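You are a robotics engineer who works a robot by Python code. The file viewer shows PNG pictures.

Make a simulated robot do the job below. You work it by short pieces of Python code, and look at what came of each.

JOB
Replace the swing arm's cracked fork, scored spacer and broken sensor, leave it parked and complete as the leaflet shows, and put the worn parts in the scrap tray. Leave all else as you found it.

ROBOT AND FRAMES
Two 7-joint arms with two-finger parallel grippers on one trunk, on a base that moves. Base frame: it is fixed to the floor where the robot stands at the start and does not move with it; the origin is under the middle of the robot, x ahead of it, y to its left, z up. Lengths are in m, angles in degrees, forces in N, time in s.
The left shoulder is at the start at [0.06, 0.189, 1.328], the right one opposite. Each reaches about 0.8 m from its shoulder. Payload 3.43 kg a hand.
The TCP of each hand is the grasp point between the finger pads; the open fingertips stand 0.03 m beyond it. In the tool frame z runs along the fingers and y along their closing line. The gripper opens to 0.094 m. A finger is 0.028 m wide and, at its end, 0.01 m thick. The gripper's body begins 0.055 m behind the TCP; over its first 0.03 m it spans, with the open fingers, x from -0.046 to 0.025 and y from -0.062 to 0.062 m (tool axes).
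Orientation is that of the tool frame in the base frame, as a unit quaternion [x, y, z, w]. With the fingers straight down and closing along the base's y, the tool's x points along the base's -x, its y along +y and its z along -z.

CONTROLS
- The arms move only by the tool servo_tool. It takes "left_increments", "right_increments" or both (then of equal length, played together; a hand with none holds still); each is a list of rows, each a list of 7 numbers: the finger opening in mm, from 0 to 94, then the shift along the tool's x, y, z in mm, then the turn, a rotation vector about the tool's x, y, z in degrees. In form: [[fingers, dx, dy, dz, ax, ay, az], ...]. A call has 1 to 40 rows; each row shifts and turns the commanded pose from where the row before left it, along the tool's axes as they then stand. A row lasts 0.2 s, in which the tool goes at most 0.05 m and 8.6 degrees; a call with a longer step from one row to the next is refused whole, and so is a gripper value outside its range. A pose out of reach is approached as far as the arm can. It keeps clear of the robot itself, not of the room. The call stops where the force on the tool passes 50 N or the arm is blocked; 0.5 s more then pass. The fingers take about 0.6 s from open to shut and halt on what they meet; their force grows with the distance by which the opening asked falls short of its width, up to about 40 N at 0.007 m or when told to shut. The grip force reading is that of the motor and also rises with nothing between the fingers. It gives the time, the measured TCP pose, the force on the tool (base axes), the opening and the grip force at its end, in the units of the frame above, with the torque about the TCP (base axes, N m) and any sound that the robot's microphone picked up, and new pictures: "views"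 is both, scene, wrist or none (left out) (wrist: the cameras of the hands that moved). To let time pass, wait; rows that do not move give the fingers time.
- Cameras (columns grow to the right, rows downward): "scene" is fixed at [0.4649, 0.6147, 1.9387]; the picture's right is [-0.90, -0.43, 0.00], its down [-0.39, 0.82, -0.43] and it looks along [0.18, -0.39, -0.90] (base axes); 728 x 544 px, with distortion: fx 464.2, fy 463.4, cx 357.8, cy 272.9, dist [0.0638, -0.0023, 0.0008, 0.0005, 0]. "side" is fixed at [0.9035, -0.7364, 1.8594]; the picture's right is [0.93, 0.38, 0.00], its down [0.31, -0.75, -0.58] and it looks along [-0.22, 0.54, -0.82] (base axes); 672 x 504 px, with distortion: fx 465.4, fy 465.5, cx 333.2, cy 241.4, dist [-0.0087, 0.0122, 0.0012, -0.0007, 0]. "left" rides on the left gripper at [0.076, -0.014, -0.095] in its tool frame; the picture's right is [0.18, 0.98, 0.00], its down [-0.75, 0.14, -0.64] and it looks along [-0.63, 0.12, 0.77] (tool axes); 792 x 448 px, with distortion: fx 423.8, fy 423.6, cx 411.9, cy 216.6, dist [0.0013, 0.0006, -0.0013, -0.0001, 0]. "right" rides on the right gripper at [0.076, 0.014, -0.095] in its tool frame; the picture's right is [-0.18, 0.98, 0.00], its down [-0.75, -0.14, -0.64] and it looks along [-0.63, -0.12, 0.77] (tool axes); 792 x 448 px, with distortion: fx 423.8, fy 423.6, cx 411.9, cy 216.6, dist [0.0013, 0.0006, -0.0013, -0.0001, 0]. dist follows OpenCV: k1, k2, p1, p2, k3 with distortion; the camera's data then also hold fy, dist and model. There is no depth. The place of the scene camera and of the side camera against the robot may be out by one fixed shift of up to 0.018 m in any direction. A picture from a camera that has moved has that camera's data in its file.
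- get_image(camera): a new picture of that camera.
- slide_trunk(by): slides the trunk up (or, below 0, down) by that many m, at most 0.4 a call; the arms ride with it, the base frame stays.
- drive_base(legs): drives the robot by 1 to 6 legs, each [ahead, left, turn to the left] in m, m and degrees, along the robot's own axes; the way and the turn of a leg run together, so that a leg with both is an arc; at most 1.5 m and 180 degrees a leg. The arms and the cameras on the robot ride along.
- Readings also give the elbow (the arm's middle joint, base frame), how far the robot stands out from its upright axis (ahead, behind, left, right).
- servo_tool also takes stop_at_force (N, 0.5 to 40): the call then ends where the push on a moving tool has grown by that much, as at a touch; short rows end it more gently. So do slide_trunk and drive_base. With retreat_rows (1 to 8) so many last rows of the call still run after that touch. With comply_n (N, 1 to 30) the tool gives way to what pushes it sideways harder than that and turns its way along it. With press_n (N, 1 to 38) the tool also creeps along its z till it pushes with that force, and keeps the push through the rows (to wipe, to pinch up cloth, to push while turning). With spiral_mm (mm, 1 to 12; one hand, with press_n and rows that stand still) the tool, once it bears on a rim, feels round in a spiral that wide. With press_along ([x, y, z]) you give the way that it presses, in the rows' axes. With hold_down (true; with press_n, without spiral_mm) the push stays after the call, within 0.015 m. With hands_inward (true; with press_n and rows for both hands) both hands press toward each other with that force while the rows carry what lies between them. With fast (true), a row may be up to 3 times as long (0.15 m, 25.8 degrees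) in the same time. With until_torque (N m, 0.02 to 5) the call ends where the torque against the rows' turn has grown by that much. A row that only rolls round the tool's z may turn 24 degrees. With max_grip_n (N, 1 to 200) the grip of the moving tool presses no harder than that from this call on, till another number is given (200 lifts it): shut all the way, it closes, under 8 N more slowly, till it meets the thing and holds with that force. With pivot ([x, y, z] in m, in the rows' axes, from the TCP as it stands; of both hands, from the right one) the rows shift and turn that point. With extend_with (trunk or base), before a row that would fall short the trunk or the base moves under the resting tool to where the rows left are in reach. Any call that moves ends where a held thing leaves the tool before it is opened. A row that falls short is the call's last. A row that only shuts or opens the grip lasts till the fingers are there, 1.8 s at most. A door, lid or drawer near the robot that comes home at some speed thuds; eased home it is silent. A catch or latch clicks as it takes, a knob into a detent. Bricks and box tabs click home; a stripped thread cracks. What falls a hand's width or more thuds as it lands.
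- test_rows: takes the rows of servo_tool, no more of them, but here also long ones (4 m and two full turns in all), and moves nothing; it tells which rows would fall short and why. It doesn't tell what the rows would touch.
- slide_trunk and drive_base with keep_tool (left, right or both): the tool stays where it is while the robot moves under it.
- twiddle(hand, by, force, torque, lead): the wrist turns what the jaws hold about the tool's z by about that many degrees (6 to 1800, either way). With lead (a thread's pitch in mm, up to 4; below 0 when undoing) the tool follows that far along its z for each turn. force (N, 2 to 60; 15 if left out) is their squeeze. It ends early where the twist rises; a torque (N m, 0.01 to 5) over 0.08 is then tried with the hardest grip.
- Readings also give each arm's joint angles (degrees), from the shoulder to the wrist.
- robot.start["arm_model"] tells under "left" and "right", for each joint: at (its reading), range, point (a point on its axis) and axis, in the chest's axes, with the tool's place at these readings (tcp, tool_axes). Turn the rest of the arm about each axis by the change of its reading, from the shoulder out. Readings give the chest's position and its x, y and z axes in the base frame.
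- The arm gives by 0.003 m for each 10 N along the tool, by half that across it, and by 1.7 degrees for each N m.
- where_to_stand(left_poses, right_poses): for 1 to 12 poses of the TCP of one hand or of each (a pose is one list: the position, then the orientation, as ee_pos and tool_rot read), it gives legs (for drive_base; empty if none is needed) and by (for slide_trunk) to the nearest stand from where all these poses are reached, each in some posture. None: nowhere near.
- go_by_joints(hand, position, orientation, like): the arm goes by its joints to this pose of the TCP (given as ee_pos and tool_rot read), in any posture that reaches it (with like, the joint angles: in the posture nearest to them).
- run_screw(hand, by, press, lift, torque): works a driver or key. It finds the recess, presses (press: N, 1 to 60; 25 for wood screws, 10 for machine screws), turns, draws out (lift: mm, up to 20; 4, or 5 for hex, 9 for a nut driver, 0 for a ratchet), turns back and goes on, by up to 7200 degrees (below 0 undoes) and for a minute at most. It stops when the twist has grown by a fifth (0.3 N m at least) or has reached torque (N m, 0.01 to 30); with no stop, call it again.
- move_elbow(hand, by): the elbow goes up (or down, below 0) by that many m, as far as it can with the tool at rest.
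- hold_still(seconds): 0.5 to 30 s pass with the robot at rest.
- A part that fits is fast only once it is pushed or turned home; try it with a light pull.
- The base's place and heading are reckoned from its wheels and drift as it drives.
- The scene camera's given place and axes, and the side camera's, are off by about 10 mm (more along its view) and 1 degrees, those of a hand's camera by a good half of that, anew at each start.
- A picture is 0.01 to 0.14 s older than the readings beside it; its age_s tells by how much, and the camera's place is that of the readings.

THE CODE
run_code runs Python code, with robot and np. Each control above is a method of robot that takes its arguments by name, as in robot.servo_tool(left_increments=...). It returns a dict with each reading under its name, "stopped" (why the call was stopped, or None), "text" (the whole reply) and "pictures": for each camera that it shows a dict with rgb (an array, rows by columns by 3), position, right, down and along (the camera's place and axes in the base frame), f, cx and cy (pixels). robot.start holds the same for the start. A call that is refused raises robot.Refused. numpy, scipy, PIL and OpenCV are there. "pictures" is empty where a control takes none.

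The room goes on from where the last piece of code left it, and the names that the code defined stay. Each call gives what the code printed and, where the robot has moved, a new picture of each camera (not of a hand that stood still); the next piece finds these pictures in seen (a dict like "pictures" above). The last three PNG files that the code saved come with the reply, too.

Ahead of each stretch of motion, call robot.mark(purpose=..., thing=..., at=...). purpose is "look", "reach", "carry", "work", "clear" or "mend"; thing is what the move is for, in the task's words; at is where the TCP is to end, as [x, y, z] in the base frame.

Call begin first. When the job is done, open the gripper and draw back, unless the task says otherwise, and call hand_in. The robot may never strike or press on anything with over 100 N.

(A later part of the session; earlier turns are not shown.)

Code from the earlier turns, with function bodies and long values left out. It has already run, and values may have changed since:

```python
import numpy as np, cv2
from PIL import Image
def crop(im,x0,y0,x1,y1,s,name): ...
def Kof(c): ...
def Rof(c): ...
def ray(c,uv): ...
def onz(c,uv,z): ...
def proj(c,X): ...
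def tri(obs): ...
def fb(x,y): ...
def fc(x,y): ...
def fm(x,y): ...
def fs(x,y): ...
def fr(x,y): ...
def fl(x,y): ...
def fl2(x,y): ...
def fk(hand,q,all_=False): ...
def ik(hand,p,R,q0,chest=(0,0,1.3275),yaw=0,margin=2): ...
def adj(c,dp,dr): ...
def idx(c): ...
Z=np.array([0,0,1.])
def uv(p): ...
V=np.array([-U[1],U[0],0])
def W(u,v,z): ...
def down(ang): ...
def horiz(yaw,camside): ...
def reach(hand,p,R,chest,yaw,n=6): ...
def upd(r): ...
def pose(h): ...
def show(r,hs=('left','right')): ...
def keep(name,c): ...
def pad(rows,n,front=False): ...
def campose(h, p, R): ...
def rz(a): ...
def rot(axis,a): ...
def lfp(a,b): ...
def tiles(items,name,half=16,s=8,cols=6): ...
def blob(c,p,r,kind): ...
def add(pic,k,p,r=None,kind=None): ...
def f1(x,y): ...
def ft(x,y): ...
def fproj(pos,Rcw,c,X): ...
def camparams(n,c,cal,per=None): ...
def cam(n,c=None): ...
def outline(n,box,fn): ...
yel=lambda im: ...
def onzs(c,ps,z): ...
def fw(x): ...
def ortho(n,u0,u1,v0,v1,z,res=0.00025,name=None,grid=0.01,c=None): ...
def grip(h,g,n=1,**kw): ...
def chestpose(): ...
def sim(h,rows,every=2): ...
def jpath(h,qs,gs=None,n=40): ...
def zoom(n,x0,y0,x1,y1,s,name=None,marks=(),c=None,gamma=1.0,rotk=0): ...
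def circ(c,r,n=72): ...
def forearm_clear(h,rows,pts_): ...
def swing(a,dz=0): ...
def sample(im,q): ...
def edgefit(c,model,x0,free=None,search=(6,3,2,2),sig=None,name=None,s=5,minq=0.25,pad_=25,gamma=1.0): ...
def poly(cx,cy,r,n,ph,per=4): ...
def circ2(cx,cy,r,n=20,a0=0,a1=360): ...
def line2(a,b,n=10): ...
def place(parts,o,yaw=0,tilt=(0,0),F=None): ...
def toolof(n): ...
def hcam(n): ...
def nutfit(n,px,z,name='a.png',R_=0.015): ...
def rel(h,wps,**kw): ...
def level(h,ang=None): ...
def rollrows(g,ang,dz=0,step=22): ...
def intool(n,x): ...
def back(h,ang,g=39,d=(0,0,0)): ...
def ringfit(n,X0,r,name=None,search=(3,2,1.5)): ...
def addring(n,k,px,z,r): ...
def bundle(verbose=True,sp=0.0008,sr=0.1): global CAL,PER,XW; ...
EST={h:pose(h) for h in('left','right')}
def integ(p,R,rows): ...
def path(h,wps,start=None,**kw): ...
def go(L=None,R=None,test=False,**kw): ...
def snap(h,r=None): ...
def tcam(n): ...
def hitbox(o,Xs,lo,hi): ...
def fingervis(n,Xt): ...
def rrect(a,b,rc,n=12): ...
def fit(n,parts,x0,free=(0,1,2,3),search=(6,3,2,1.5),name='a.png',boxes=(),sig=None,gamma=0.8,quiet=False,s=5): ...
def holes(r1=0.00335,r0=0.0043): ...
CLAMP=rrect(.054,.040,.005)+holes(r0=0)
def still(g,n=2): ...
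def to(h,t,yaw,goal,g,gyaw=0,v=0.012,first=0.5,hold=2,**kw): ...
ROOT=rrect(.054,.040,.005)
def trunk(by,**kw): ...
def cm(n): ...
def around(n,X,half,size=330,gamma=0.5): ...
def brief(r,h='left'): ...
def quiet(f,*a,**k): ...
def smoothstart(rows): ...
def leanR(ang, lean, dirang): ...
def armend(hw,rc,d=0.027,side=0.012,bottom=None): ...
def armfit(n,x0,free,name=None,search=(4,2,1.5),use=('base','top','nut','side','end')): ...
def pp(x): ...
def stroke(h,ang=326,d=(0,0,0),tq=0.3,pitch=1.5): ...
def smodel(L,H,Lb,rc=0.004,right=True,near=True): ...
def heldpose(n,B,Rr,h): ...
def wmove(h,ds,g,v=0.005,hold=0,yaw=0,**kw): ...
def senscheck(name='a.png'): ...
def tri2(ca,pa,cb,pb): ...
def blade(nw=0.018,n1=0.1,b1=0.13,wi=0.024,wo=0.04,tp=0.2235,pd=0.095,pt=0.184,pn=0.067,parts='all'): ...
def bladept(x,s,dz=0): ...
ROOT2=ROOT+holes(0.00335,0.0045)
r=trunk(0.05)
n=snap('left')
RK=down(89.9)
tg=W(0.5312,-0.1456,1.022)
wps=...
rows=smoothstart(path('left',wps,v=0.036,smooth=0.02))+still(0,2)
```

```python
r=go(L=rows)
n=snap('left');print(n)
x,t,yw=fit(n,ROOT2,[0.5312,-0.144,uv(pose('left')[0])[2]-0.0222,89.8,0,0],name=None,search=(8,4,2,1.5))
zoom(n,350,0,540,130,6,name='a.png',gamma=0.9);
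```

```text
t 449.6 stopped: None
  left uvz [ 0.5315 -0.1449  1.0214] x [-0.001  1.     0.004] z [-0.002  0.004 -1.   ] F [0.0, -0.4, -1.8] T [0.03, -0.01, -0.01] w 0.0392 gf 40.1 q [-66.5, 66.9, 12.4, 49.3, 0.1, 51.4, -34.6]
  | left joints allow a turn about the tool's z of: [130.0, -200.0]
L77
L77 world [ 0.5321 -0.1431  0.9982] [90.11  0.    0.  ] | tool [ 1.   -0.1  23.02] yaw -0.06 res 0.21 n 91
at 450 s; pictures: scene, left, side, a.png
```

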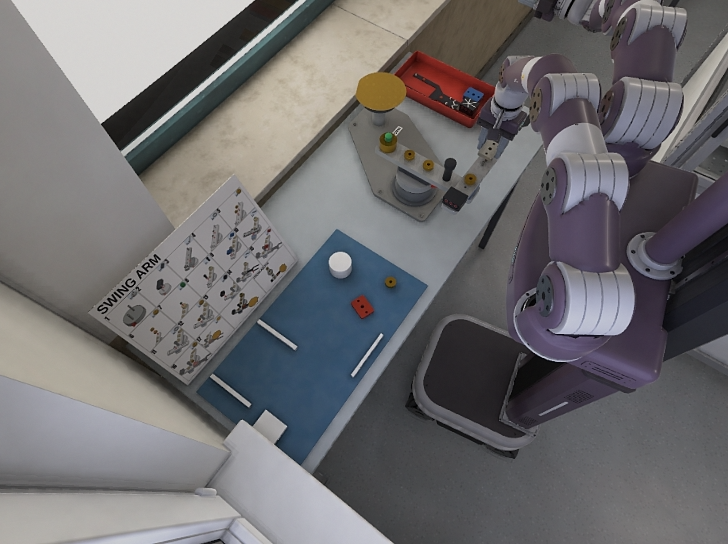

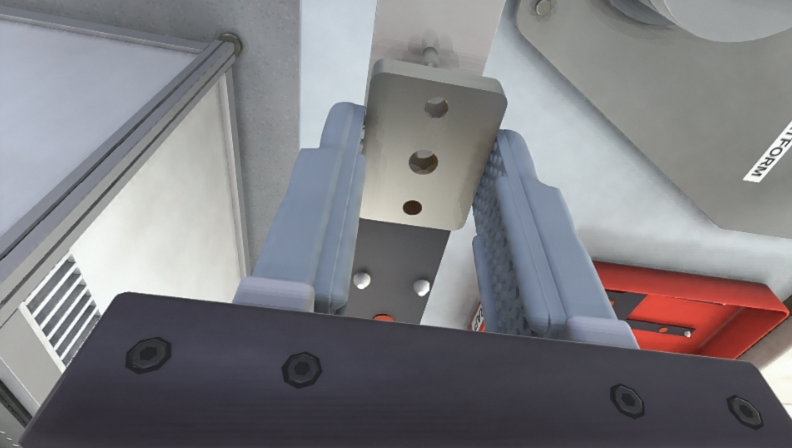

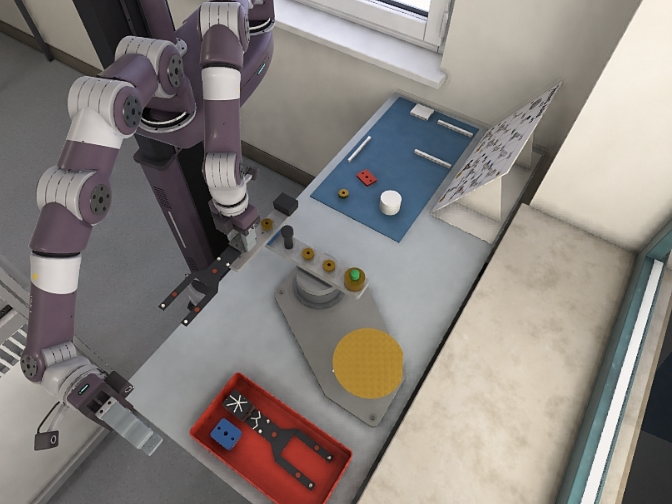

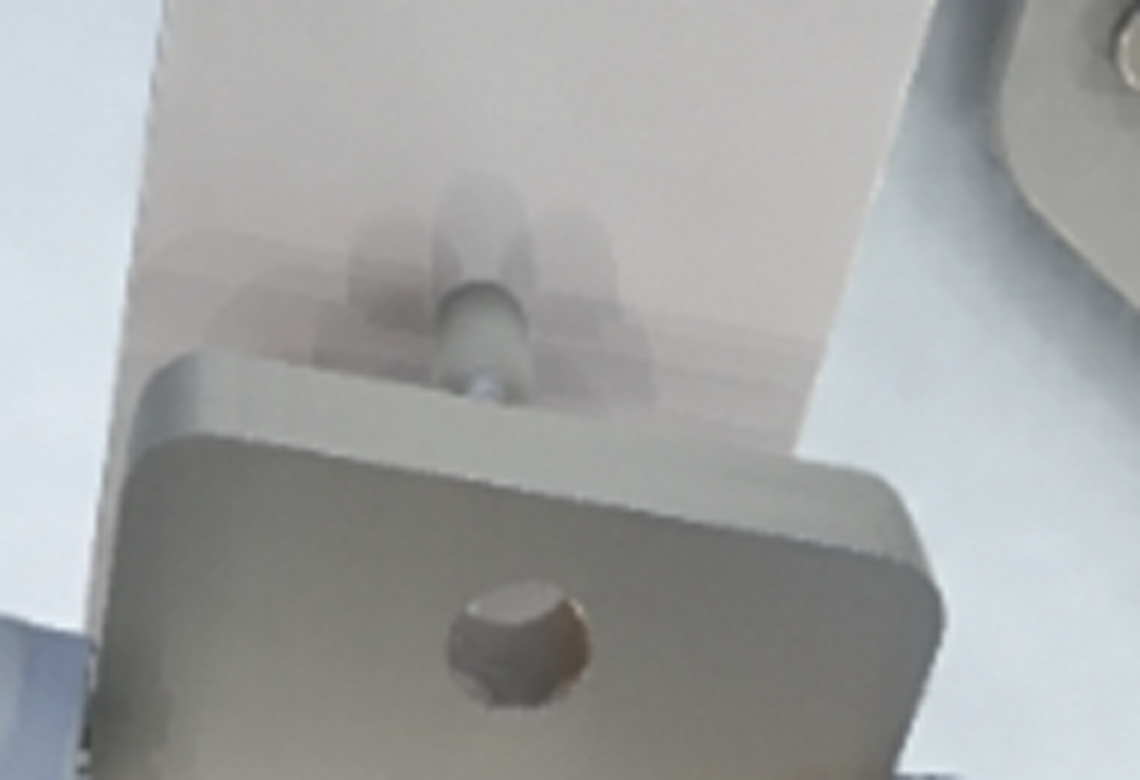

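```python
LKF=[(line2((0.0,0.022),(0.042,0.022),14),0),(line2((0.012,-0.022),(0.042,-0.022),12),0),(circ2(0.019,0,0.00285,8,-65,85),0)]
def forkcheck(model,B,h,lk=LKF,zl=0.9526,name='a.png'):
    n=snap('left')
    x0=heldpose(n,np.array(B)/1000,np.diag([1,-1,-1.]),0)
    xr,tr,yr=fit(n,model,x0,name='b.png',search=(3,2,1.5))
    xl,tl,yl=fit(n,lk,[0.5315,-0.1435,zl,89.8],name=name,search=(5,3,2,1.5),s=6)
    xl2,tl2,yl2=fit(n,lk,[*xl[:2],zl,xl[3]],free=(0,1,3),name=None,search=(3,2,1.5))
    for a in(xl,xl2): print('seat-part mm',np.round((a[:3]-xr[:3])*1000+[0,0,h*1000],2),'yaw',round(a[3]-xr[3],2))
    return n
n=forkcheck(ROOT2,(1.5,-0.2,22.3),0.01)
```

```text
L78 world [ 0.5321 -0.143   0.9984] [90.08  0.21  0.17] | tool [ 1.13 -0.11 22.79] yaw -0.02 res 0.19 n 93
L78 world [ 0.5315 -0.1442  0.9509] [89.7  0.   0. ] | tool [-0.19 -0.5  70.34] yaw 0.36 res 0.16 n 34
L78 world [ 0.5316 -0.1436  0.9526] [90.05  0.    0.  ] | tool [ 0.38 -0.41 68.59] yaw 0.01 res 0.19 n 34
seat-part mm [ -0.52  -1.16 -37.55] yaw -0.38
seat-part mm [ -0.43  -0.59 -35.8 ] yaw -0.03
at 450 s; pictures: b.png, a.png
```

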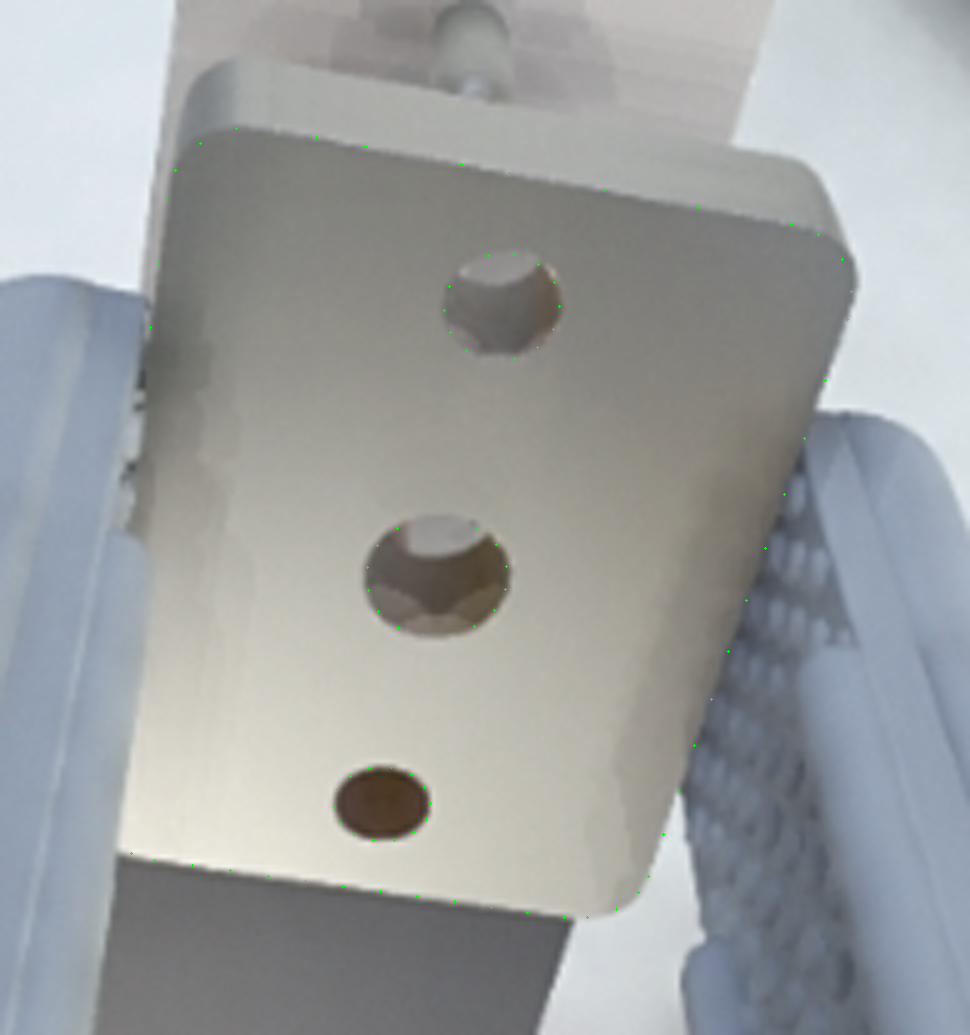

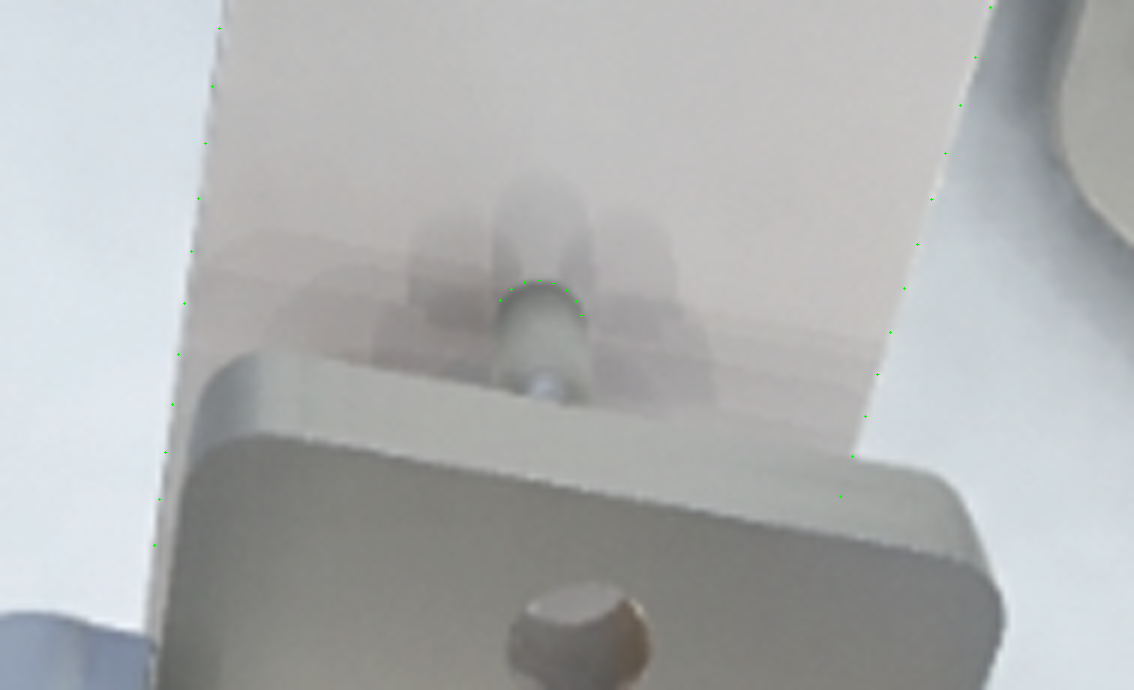

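```python
r=wmove('left',[(-0.45,-0.95,-4),(-0.45,-0.95,-40)],0,v=0.004,yaw=-0.25,stop_at_force=5)
n=snap('left');x,t,yw=fit(n,ROOT2,heldpose(n,np.array((1.5,-0.2,22.3))/1000,np.diag([1,-1,-1.]),0),name='a.png',search=(3,2,1.5))
```

```text
t 452.2 stopped: None
  left uvz [ 0.5314 -0.1454  0.9846] x [ 0.006  1.    -0.004] z [ 0.005 -0.004 -1.   ] F [0.3, -2.1, 2.4] T [0.05, -0.06, -0.02] w 0.0392 gf 40.3 q [-66.6, 72.6, 12.1, 45.7, 0.0, 49.1, -34.9]
  | left joints allow a turn about the tool's z of: [130.0, -200.0]
L79 world [ 0.5307 -0.1453  0.9609] [89.7  -0.23 -0.25] | tool [ 1.11 -0.19 22.83] yaw -0.2 res 0.3 n 93
at 452 s; pictures: scene, left, side, a.png
```

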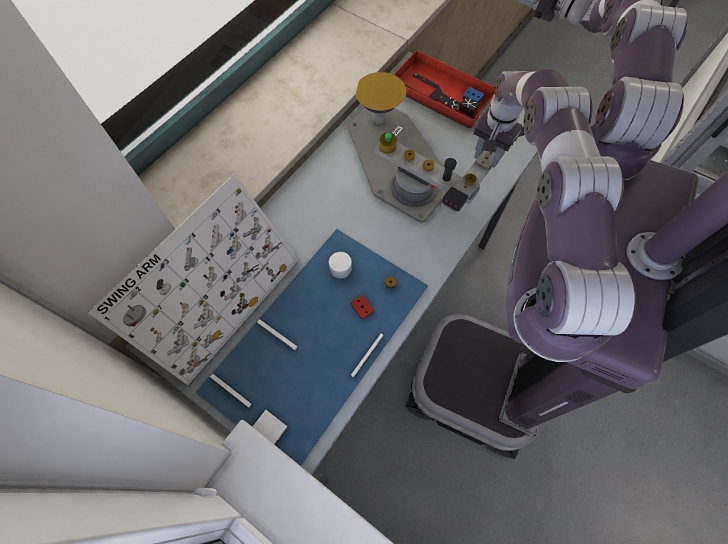

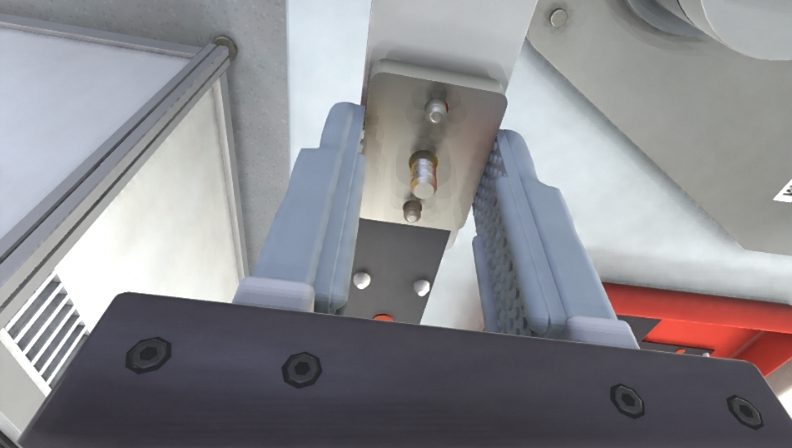

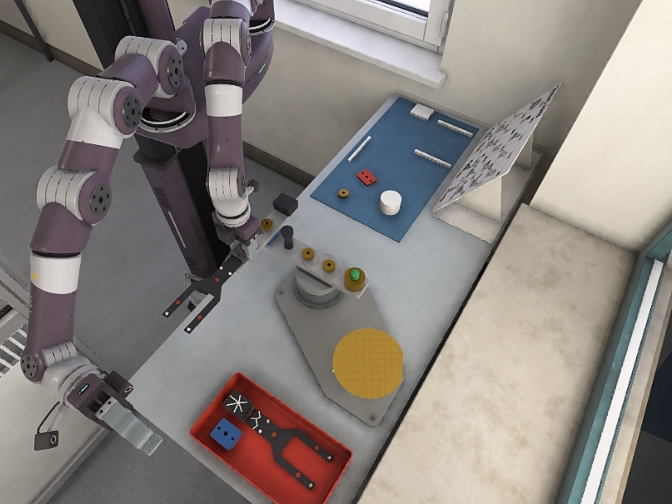

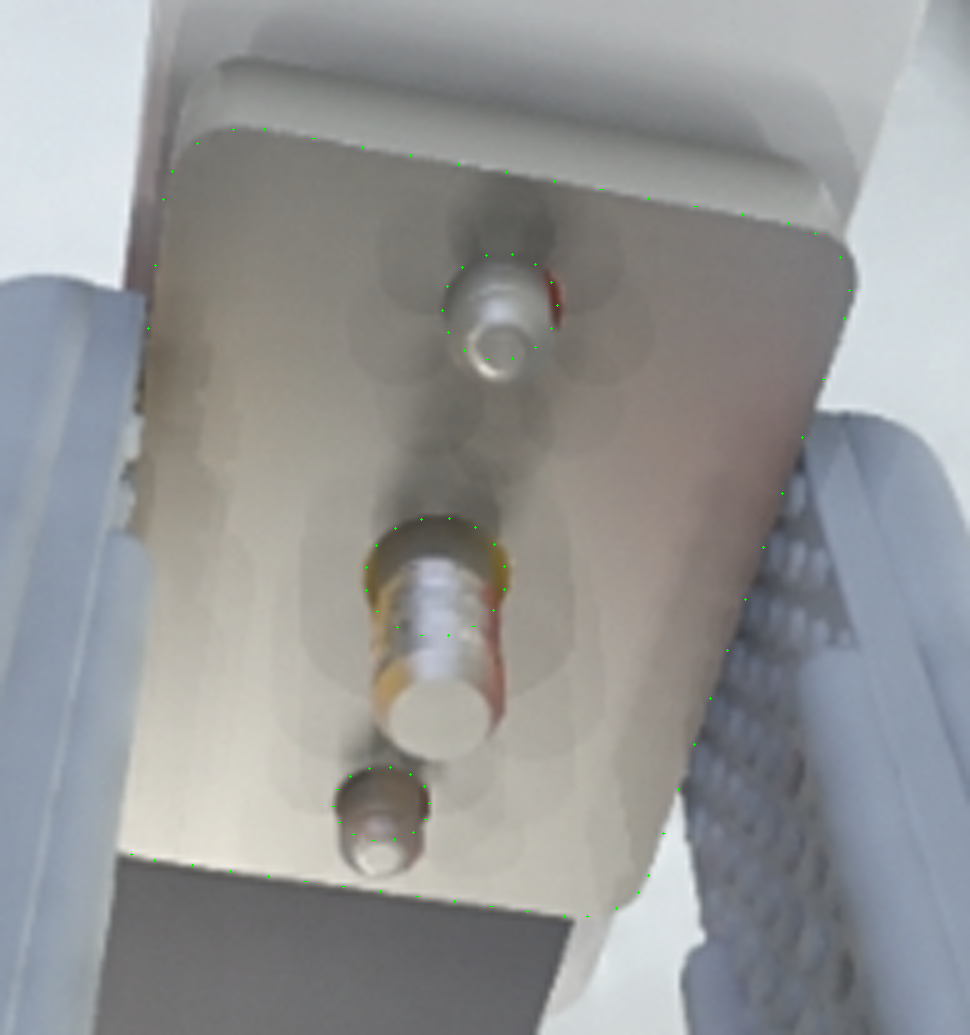

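```python
p,R=EST['left']
robot.mark(purpose='clear',thing='new fork',at=list(p+Z*0.05))
r=go(L=[[44,0,0,0,0,0,0],[50,0,0,0,0,0,0]])
n=snap('left');FORK_REL=n
tg=W(0.5862,0.3348,0.862)
robot.mark(purpose='reach',thing='red clamp',at=list(W(0.5862,0.3348,0.8355)))
rows=path('left',[(p+Z*0.05+V*0.004,R,52),(W(0.533,-0.05,1.052),down(97),54),(W(0.545,0.10,1.04),down(120),54),(tg+Z*0.05-V*0.02,down(157),54),(tg,down(160),54)],v=0.042,w=8,g0=50,smooth=0.015)+still(54,2)
go(L=rows,test=True)
r=go(L=rows)
n=snap('left');x,t,yw=fit(n,CLAMP,[0.5862,0.3348,0.812,160],name='a.png',search=(10,6,3,2,1.5))
zoom(FORK_REL,330,40,530,330,3,name='b.png');
```

```text
t 453.2 stopped: None
  left uvz [ 0.5297 -0.1438  0.983 ] x [0.006 1.    0.004] z [-0.002  0.004 -1.   ] F [-0.1, -0.2, -0.3] T [0.01, 0.01, 0.0] w 0.0503 gf 0.0 q [-66.6, 73.2, 11.8, 45.2, -0.1, 49.9, -34.9]
  | left joints allow a turn about the tool's z of: [130.0, -200.0]
18 rows: every row is in reach
t 457.2 stopped: None
  left uvz [0.5849 0.3345 0.8619] x [-0.939  0.344 -0.001] z [-0.    -0.004 -1.   ] F [-0.2, -0.2, 0.1] T [-0.03, -0.01, 0.0] w 0.0533 gf 0.1 q [-5.9, 60.5, 39.0, 72.1, 2.5, 8.4, -27.8]
  | left joints allow a turn about the tool's z of: [140.0, -200.0]
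L81 world [0.5865 0.3357 0.8124] [159.72   0.     0.  ] | tool [ 0.12  0.6  49.81] yaw 0.11 res 0.06 n 88
at 457 s; pictures: scene, left, side, a.png, b.png
```

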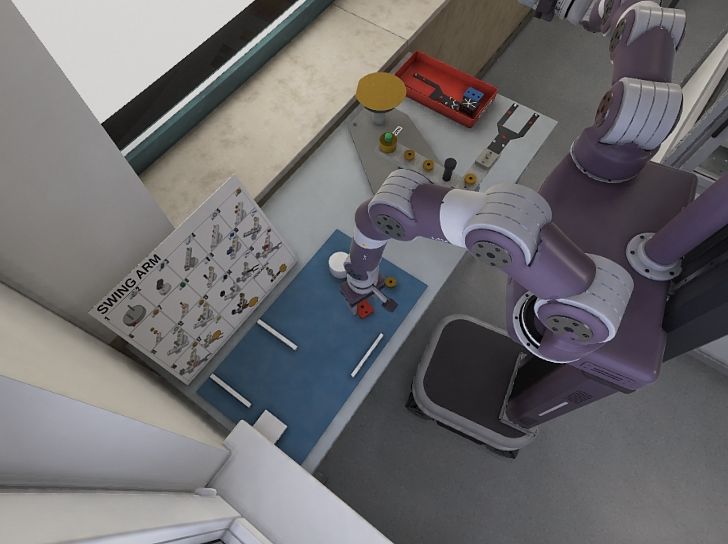

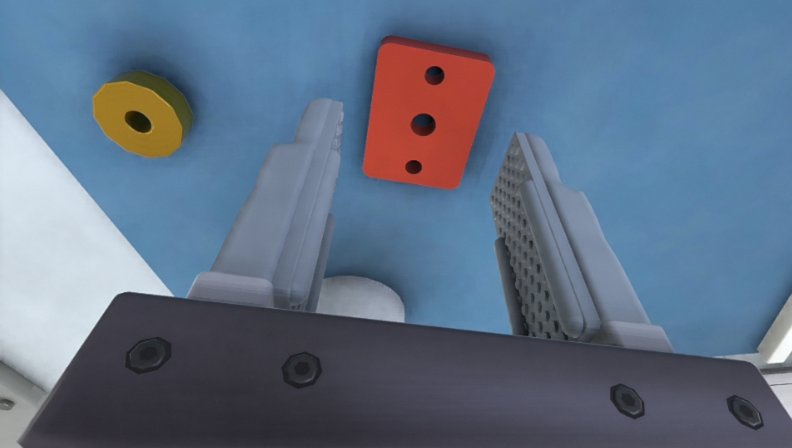

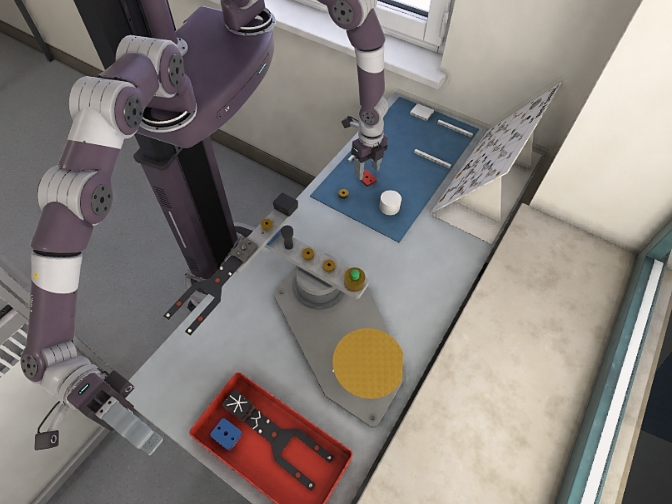

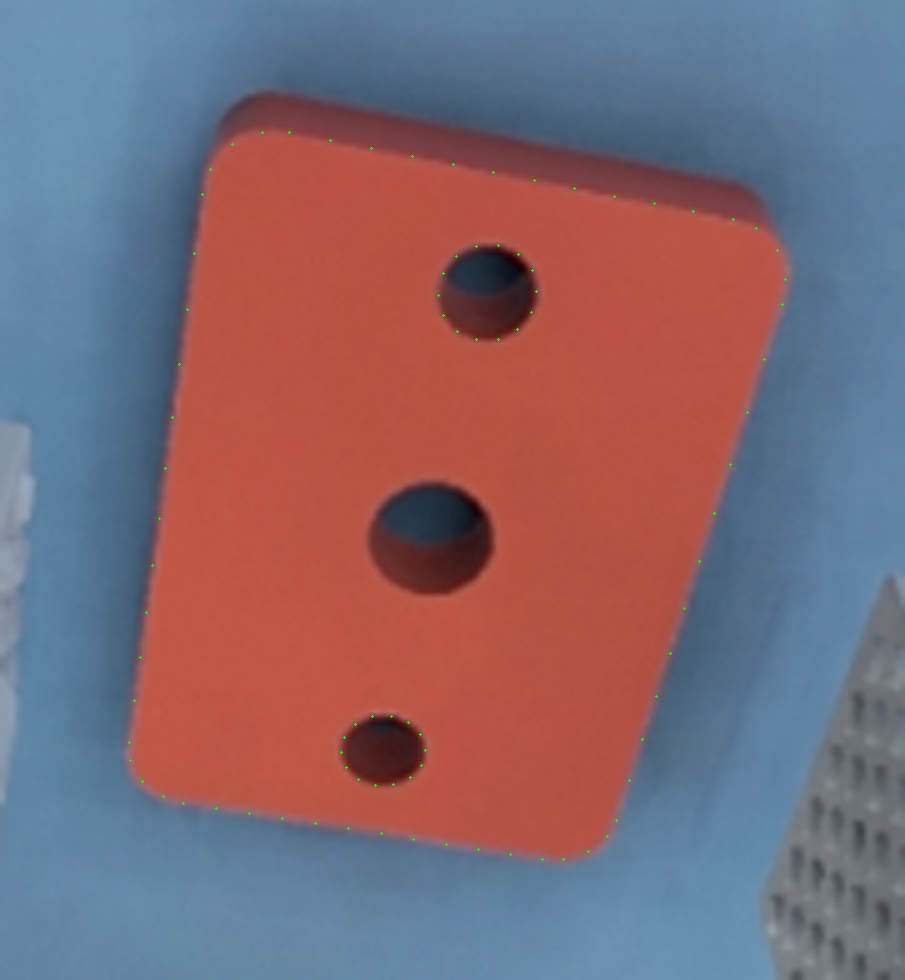

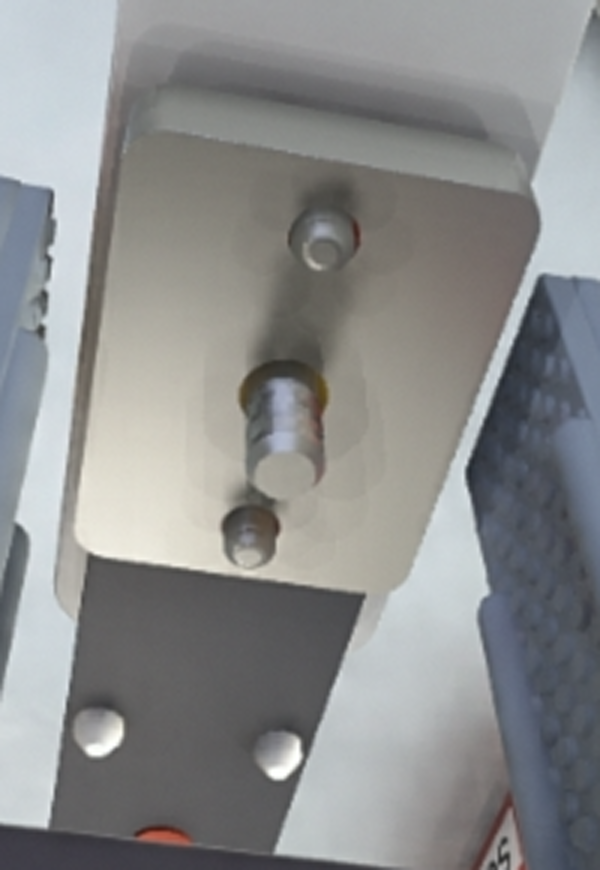

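```python
rows=rel('left',[(-0.8,0.8,16,0.1,50)],v=0.012,smooth=0.001)
r=go(L=rows)
rows=rel('left',[(0,0,10.6,0,48)],v=0.004,smooth=0.001)
r=go(L=rows,stop_at_force=3)
n=snap('left');x,t,yw=fit(n,CLAMP,x,name='a.png',search=(10,6,3,2,1.5))
```

```text
t 458.0 stopped: None
  left uvz [0.5878 0.3352 0.8458] x [-0.938  0.346  0.005] z [-0.006 -0.004 -1.   ] F [0.0, -0.2, -0.3] T [0.01, -0.02, 0.02] w 0.0503 gf 0.1 q [-6.0, 64.5, 37.9, 68.9, 1.5, 9.0, -26.8]
  | left joints allow a turn about the tool's z of: [140.0, -200.0]
t 459.4 stopped: None
  left uvz [0.5891 0.3355 0.836 ] x [-0.938  0.346  0.002] z [ 0.     0.006 -1.   ] F [-0.5, 0.3, 0.3] T [-0.03, 0.02, 0.04] w 0.0485 gf 0.0 q [-6.1, 66.6, 37.5, 67.3, -0.7, 8.6, -24.4]
  | left joints allow a turn about the tool's z of: [140.0, -200.0]
L82 world [0.5847 0.335  0.8117] [159.79   0.     0.  ] | tool [ 2.7  -1.43 23.27] yaw 0.1 res 0.1 n 88
at 459 s; pictures: scene, left, side, a.png
```

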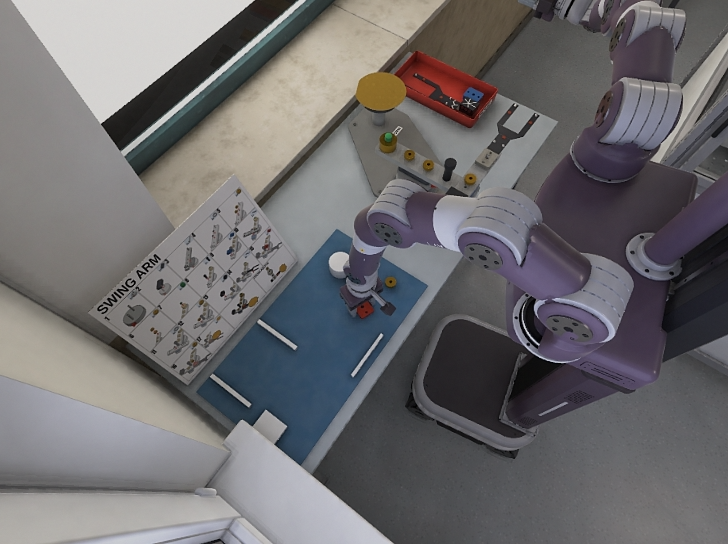

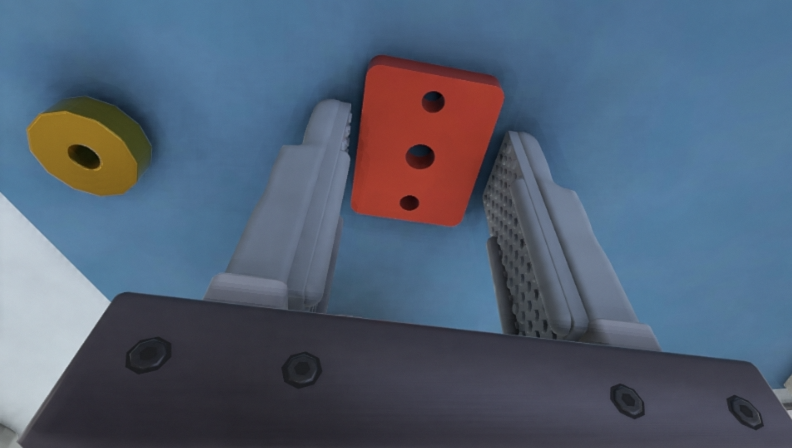

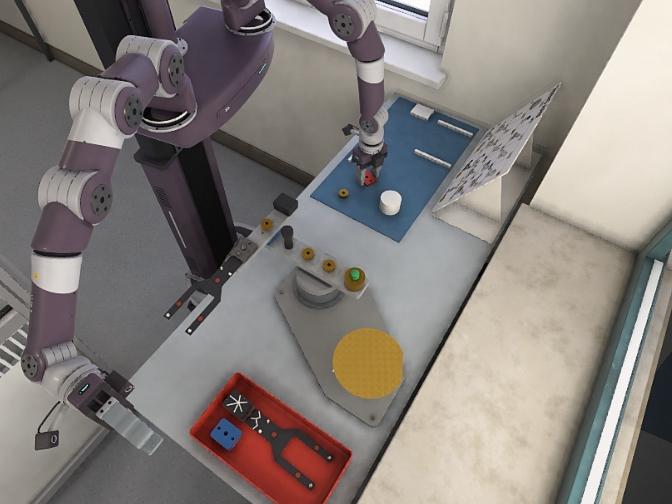

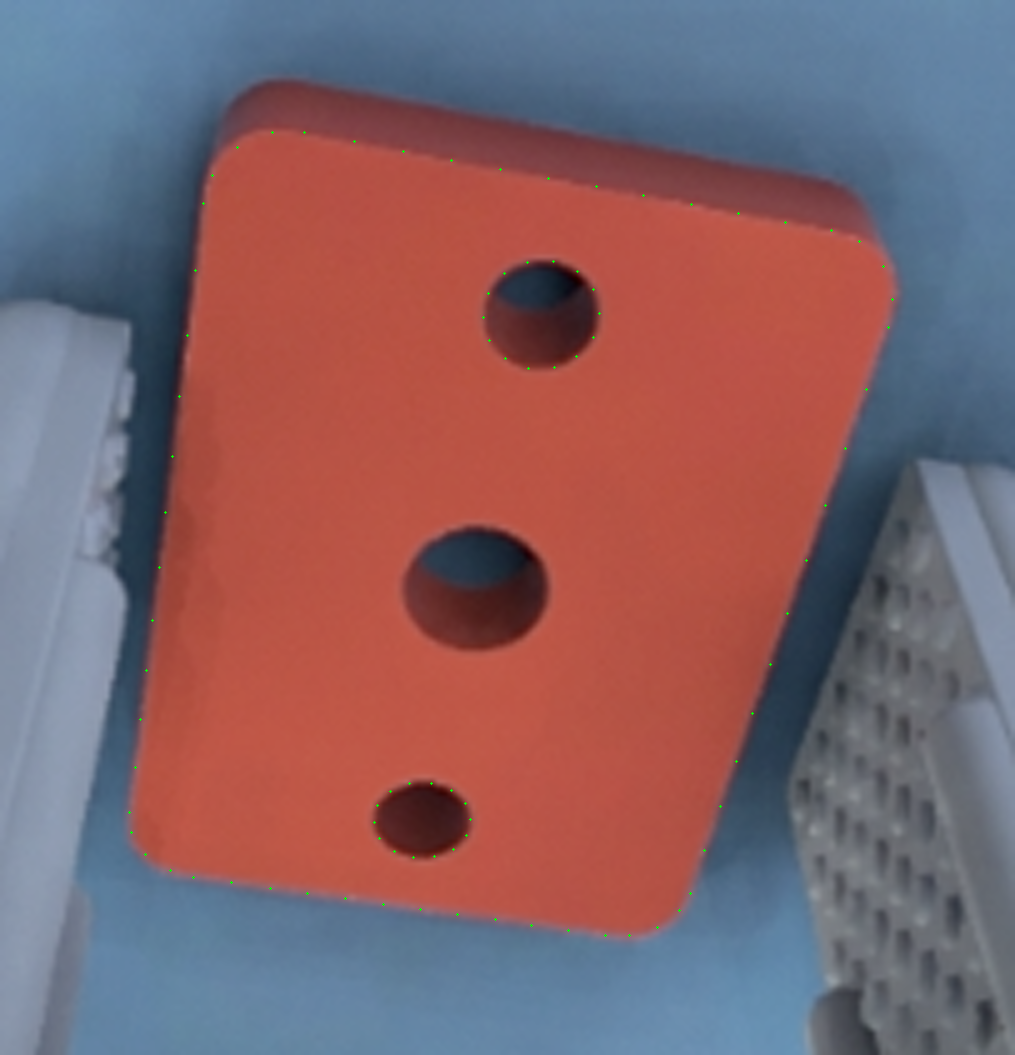

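```python
r=go(L=[[45,1.0,-1.1,0.1,0,0,0],[0,0,0,0,0,0,0]],max_grip_n=200)
n=snap('left');x,t,yw=fit(n,CLAMP,x,name=None,search=(6,3,2,1.5))
robot.mark(purpose='carry',thing='red clamp',at=list(W(0.5312,-0.1456,0.995)))
r=wmove('left',[(0,0,20)],0,v=0.008)
n=snap('left');x,tC,ywC=fit(n,CLAMP,heldpose(n,t/1000,np.diag([1,-1,-1.]),0),name='a.png',search=(6,3,2,1.5))
```

```text
t 460.5 stopped: None
  left uvz [0.5861 0.3334 0.8356] x [-0.938  0.348  0.002] z [-0.002  0.    -1.   ] F [-1.9, 0.2, 2.4] T [-0.04, -0.03, 0.01] w 0.0388 gf 39.8 q [-6.2, 66.6, 37.5, 67.6, 0.2, 8.3, -25.4]
  | left joints allow a turn about the tool's z of: [140.0, -200.0]
L83 world [0.5854 0.3348 0.8107] [159.74   0.     0.  ] | tool [ 1.34 -0.18 22.95] yaw 0.03 res 0.09 n 77
t 462.0 stopped: None
  left uvz [0.5879 0.333  0.8545] x [-0.938  0.346  0.002] z [-0.002  0.    -1.   ] F [-0.3, -0.5, -0.8] T [0.01, 0.01, -0.03] w 0.0388 gf 40.1 q [-6.3, 62.4, 38.3, 70.8, 0.1, 8.5, -25.1]
  | left joints allow a turn about the tool's z of: [140.0, -200.0]
L84 world [0.5849 0.3347 0.8317] [159.83   0.03   0.03] | tool [ 1.42 -0.2  22.83] yaw -0.0 res 0.09 n 70
at 462 s; pictures: scene, left, side, a.png
```

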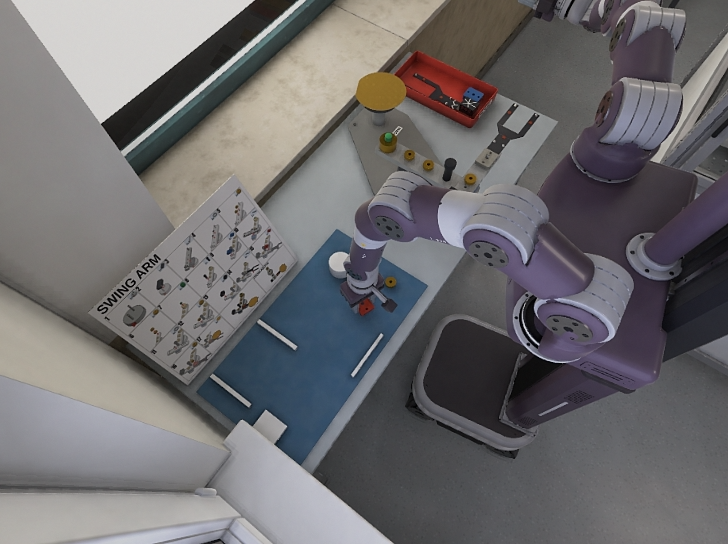

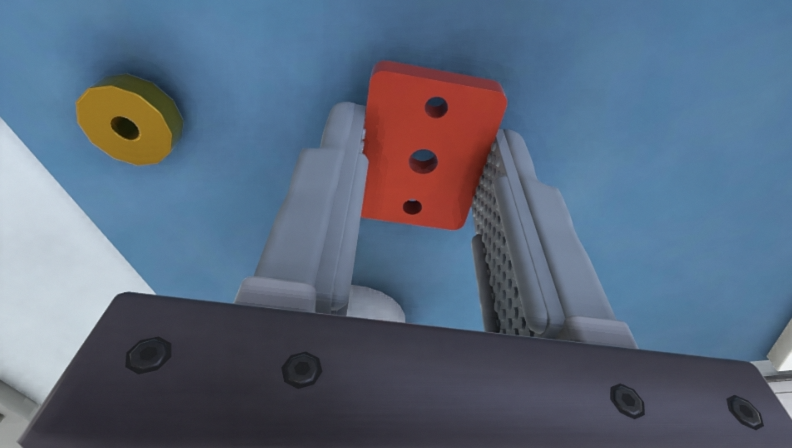

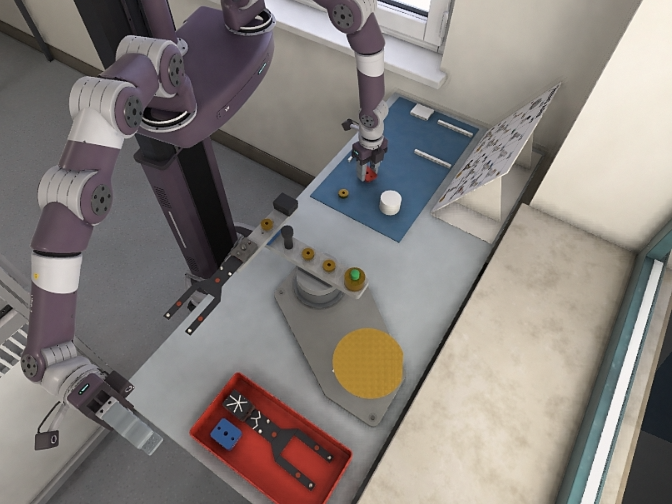

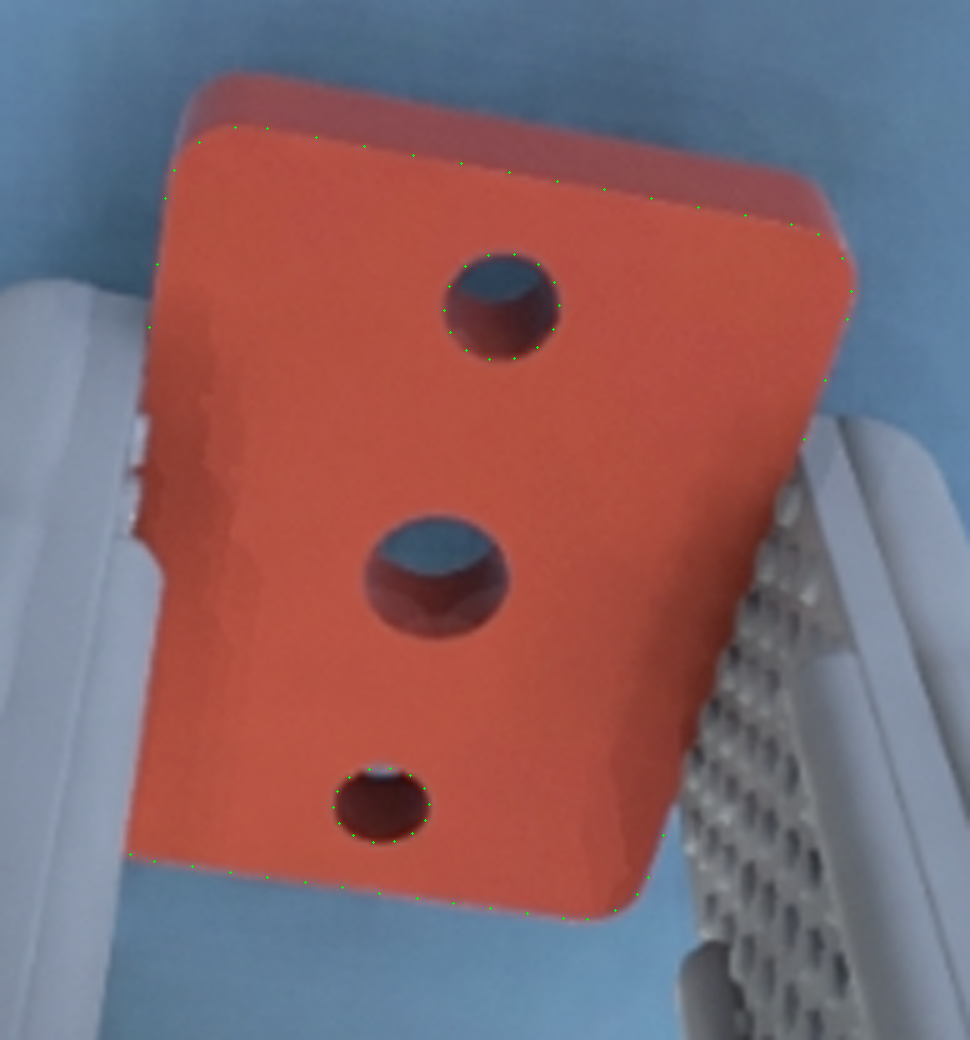

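```python
p,R=EST['left'];RK=down(89.75);tg=W(0.5309,-0.1459,1.022)
wps=[(p+Z*0.04-V*0.01,down(155),0),(W(0.545,0.13,1.035),down(118),0),(W(0.5312,-0.10,1.048),RK,0),(tg+Z*0.014+V*0.004,RK,0),(tg,RK,0)]
rows=path('left',wps,v=0.038,w=7,smooth=0.02)+still(0,2)
go(L=rows,test=True)
r=go(L=rows)
n=snap('left');zoom(n,350,0,540,130,6,name='c.png',gamma=0.9)
xr,tr,yr=fit(n,CLAMP,heldpose(n,tC/1000,np.diag([1,-1,-1.]),0),name=None,search=(3,2,1.5))
```

```text
19 rows: every row is in reach
t 466.1 stopped: None
  left uvz [ 0.5336 -0.1437  1.0223] x [-0.001  1.    -0.006] z [ 0.001 -0.006 -1.   ] F [0.1, 0.2, 0.2] T [0.01, 0.01, 0.03] w 0.0388 gf 40.3 q [-66.2, 66.4, 13.3, 49.3, 0.1, 50.6, -34.9]
  | left joints allow a turn about the tool's z of: [130.0, -200.0]
L85 world [ 0.5335 -0.1409  0.9973] [90.06 -0.35 -0.14] | tool [ 1.33 -0.17 22.99] yaw -0.06 res 0.14 n 70
at 466 s; pictures: scene, left, side, c.png
```

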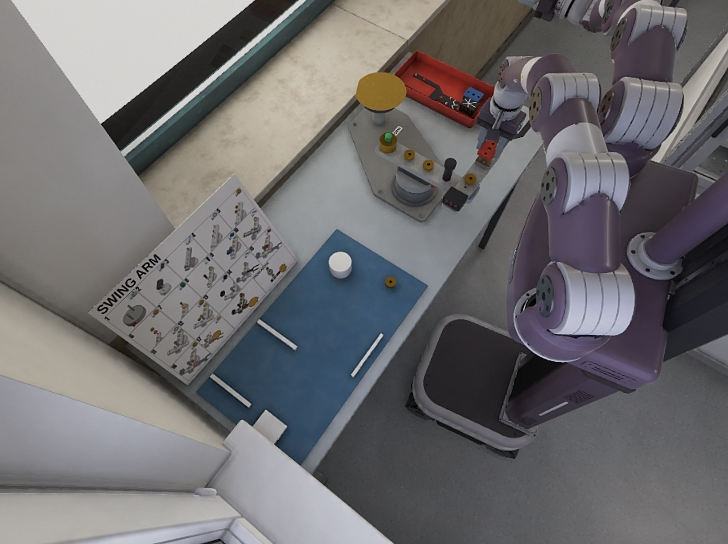

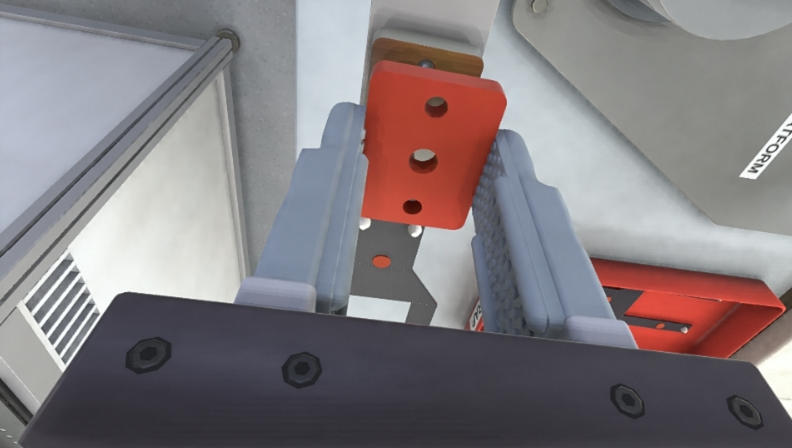

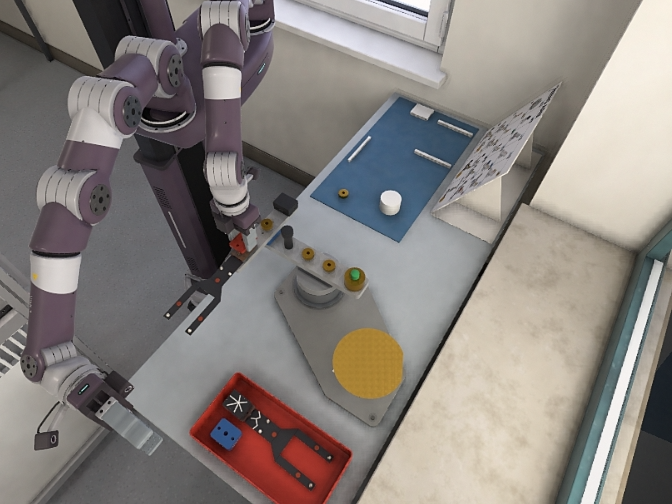

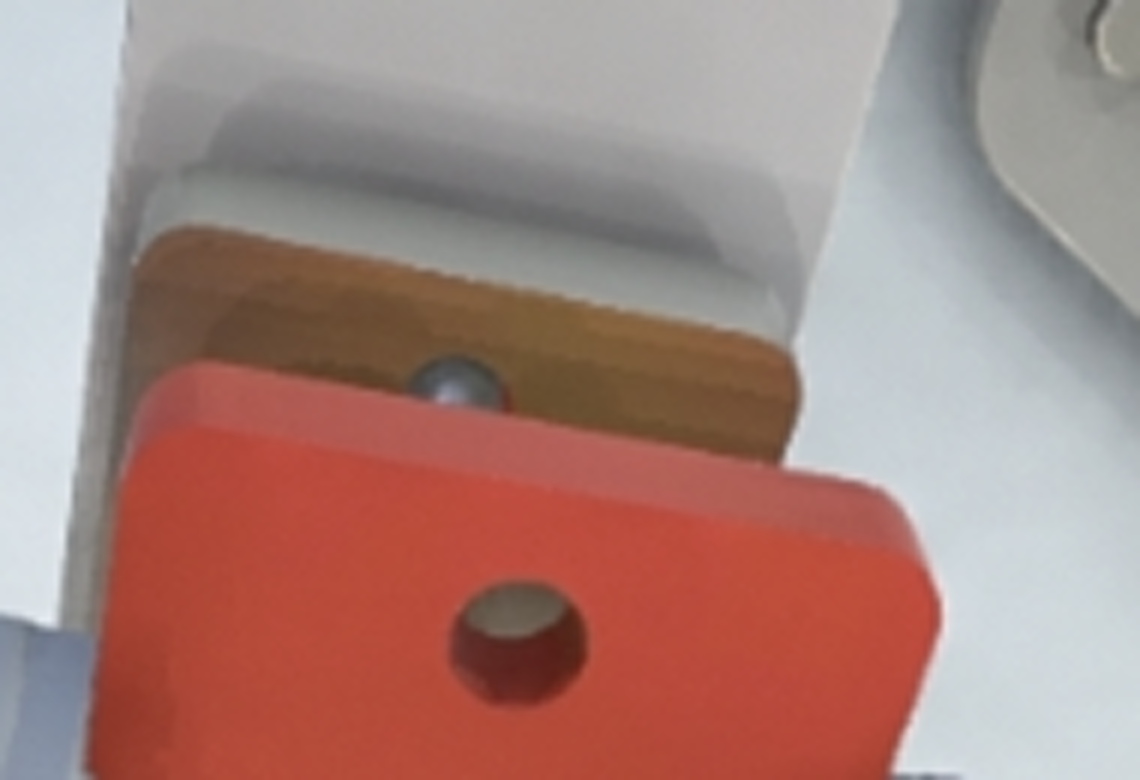

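```python
ROOTB=[(line2((0.027,-0.015),(0.027,0.015),14),0),(circ2(0.022,0.015,0.005,3,20,95),0),(circ2(0.022,-0.015,0.005,3,290,365),0),(line2((0.017,-0.02),(0.022,-0.02),3),0),(circ2(0.019,0,0.00335,6,-50,70),0),(line2((0.012,0.022),(0.042,0.022),12),-0.0108),(line2((0.028,-0.022),(0.042,-0.022),8),-0.0108)]
def clampcheck():
    n=snap('left')
    xr,tr,yr=fit(n,CLAMP,heldpose(n,tC/1000,np.diag([1,-1,-1.]),0),name=None,search=(3,2,1.5))
    xl,tl,yl=fit(n,ROOTB,[0.5315,-0.1435,0.963,89.8],name='a.png',search=(5,3,2,1.5),s=6)
    xl2,tl2,yl2=fit(n,ROOTB,[*xl[:2],0.9630,xl[3]],free=(0,1,3),name=None,search=(3,2,1.5))
    for a in(xl,xl2): print('seat-part mm',np.round((a[:3]-xr[:3])*1000+[0,0,8],2),'yaw',round(a[3]-xr[3],2))
    return (xl[:3]+xl2[:3])/2-xr[:3]
d=clampcheck();print(uv(EST['left'][0]))
r=wmove('left',[(d[0]*400,d[1]*400,-4.5)],0,v=0.003,hold=2)
d=clampcheck()
```

```text
L86 world [ 0.5335 -0.1409  0.9973] [90.08 -0.35 -0.14] | tool [ 1.34 -0.17 22.98] yaw -0.08 res 0.14 n 70
L86 world [ 0.5314 -0.1443  0.9609] [89.64  0.    0.  ] | tool [-1.77 -2.32 59.38] yaw 0.36 res 0.19 n 49
L86 world [ 0.5315 -0.1435  0.963 ] [89.71  0.    0.  ] | tool [-1.07 -2.21 57.31] yaw 0.29 res 0.29 n 49
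seat-part mm [ -2.05  -3.33 -28.39] yaw -0.44
seat-part mm [ -1.95  -2.62 -26.32] yaw -0.37
[ 0.532  -0.145   1.0221]
t 467.6 stopped: None
  left uvz [ 0.5303 -0.1464  1.0191] x [-0.002  1.    -0.003] z [ 0.    -0.003 -1.   ] F [0.1, 0.0, 0.7] T [0.02, 0.0, -0.01] w 0.0388 gf 39.9 q [-66.7, 67.5, 12.8, 48.3, 0.1, 51.0, -34.5]
  | left joints allow a turn about the tool's z of: [130.0, -200.0]
L87 world [ 0.5313 -0.1454  0.9952] [90.08 -0.22 -0.15] | tool [ 1.44 -0.2  22.82] yaw -0.09 res 0.17 n 70
L87 world [ 0.5319 -0.1457  0.9628] [89.63  0.    0.  ] | tool [ 1.22  0.23 55.22] yaw 0.36 res 0.14 n 49
L87 world [ 0.5319 -0.1456  0.963 ] [89.7  0.   0. ] | tool [ 1.29  0.25 55.02] yaw 0.29 res 0.23 n 49
seat-part mm [  0.52  -0.34 -24.4 ] yaw -0.45
seat-part mm [  0.53  -0.27 -24.21] yaw -0.38
at 468 s; pictures: scene, left, side, a.png
```

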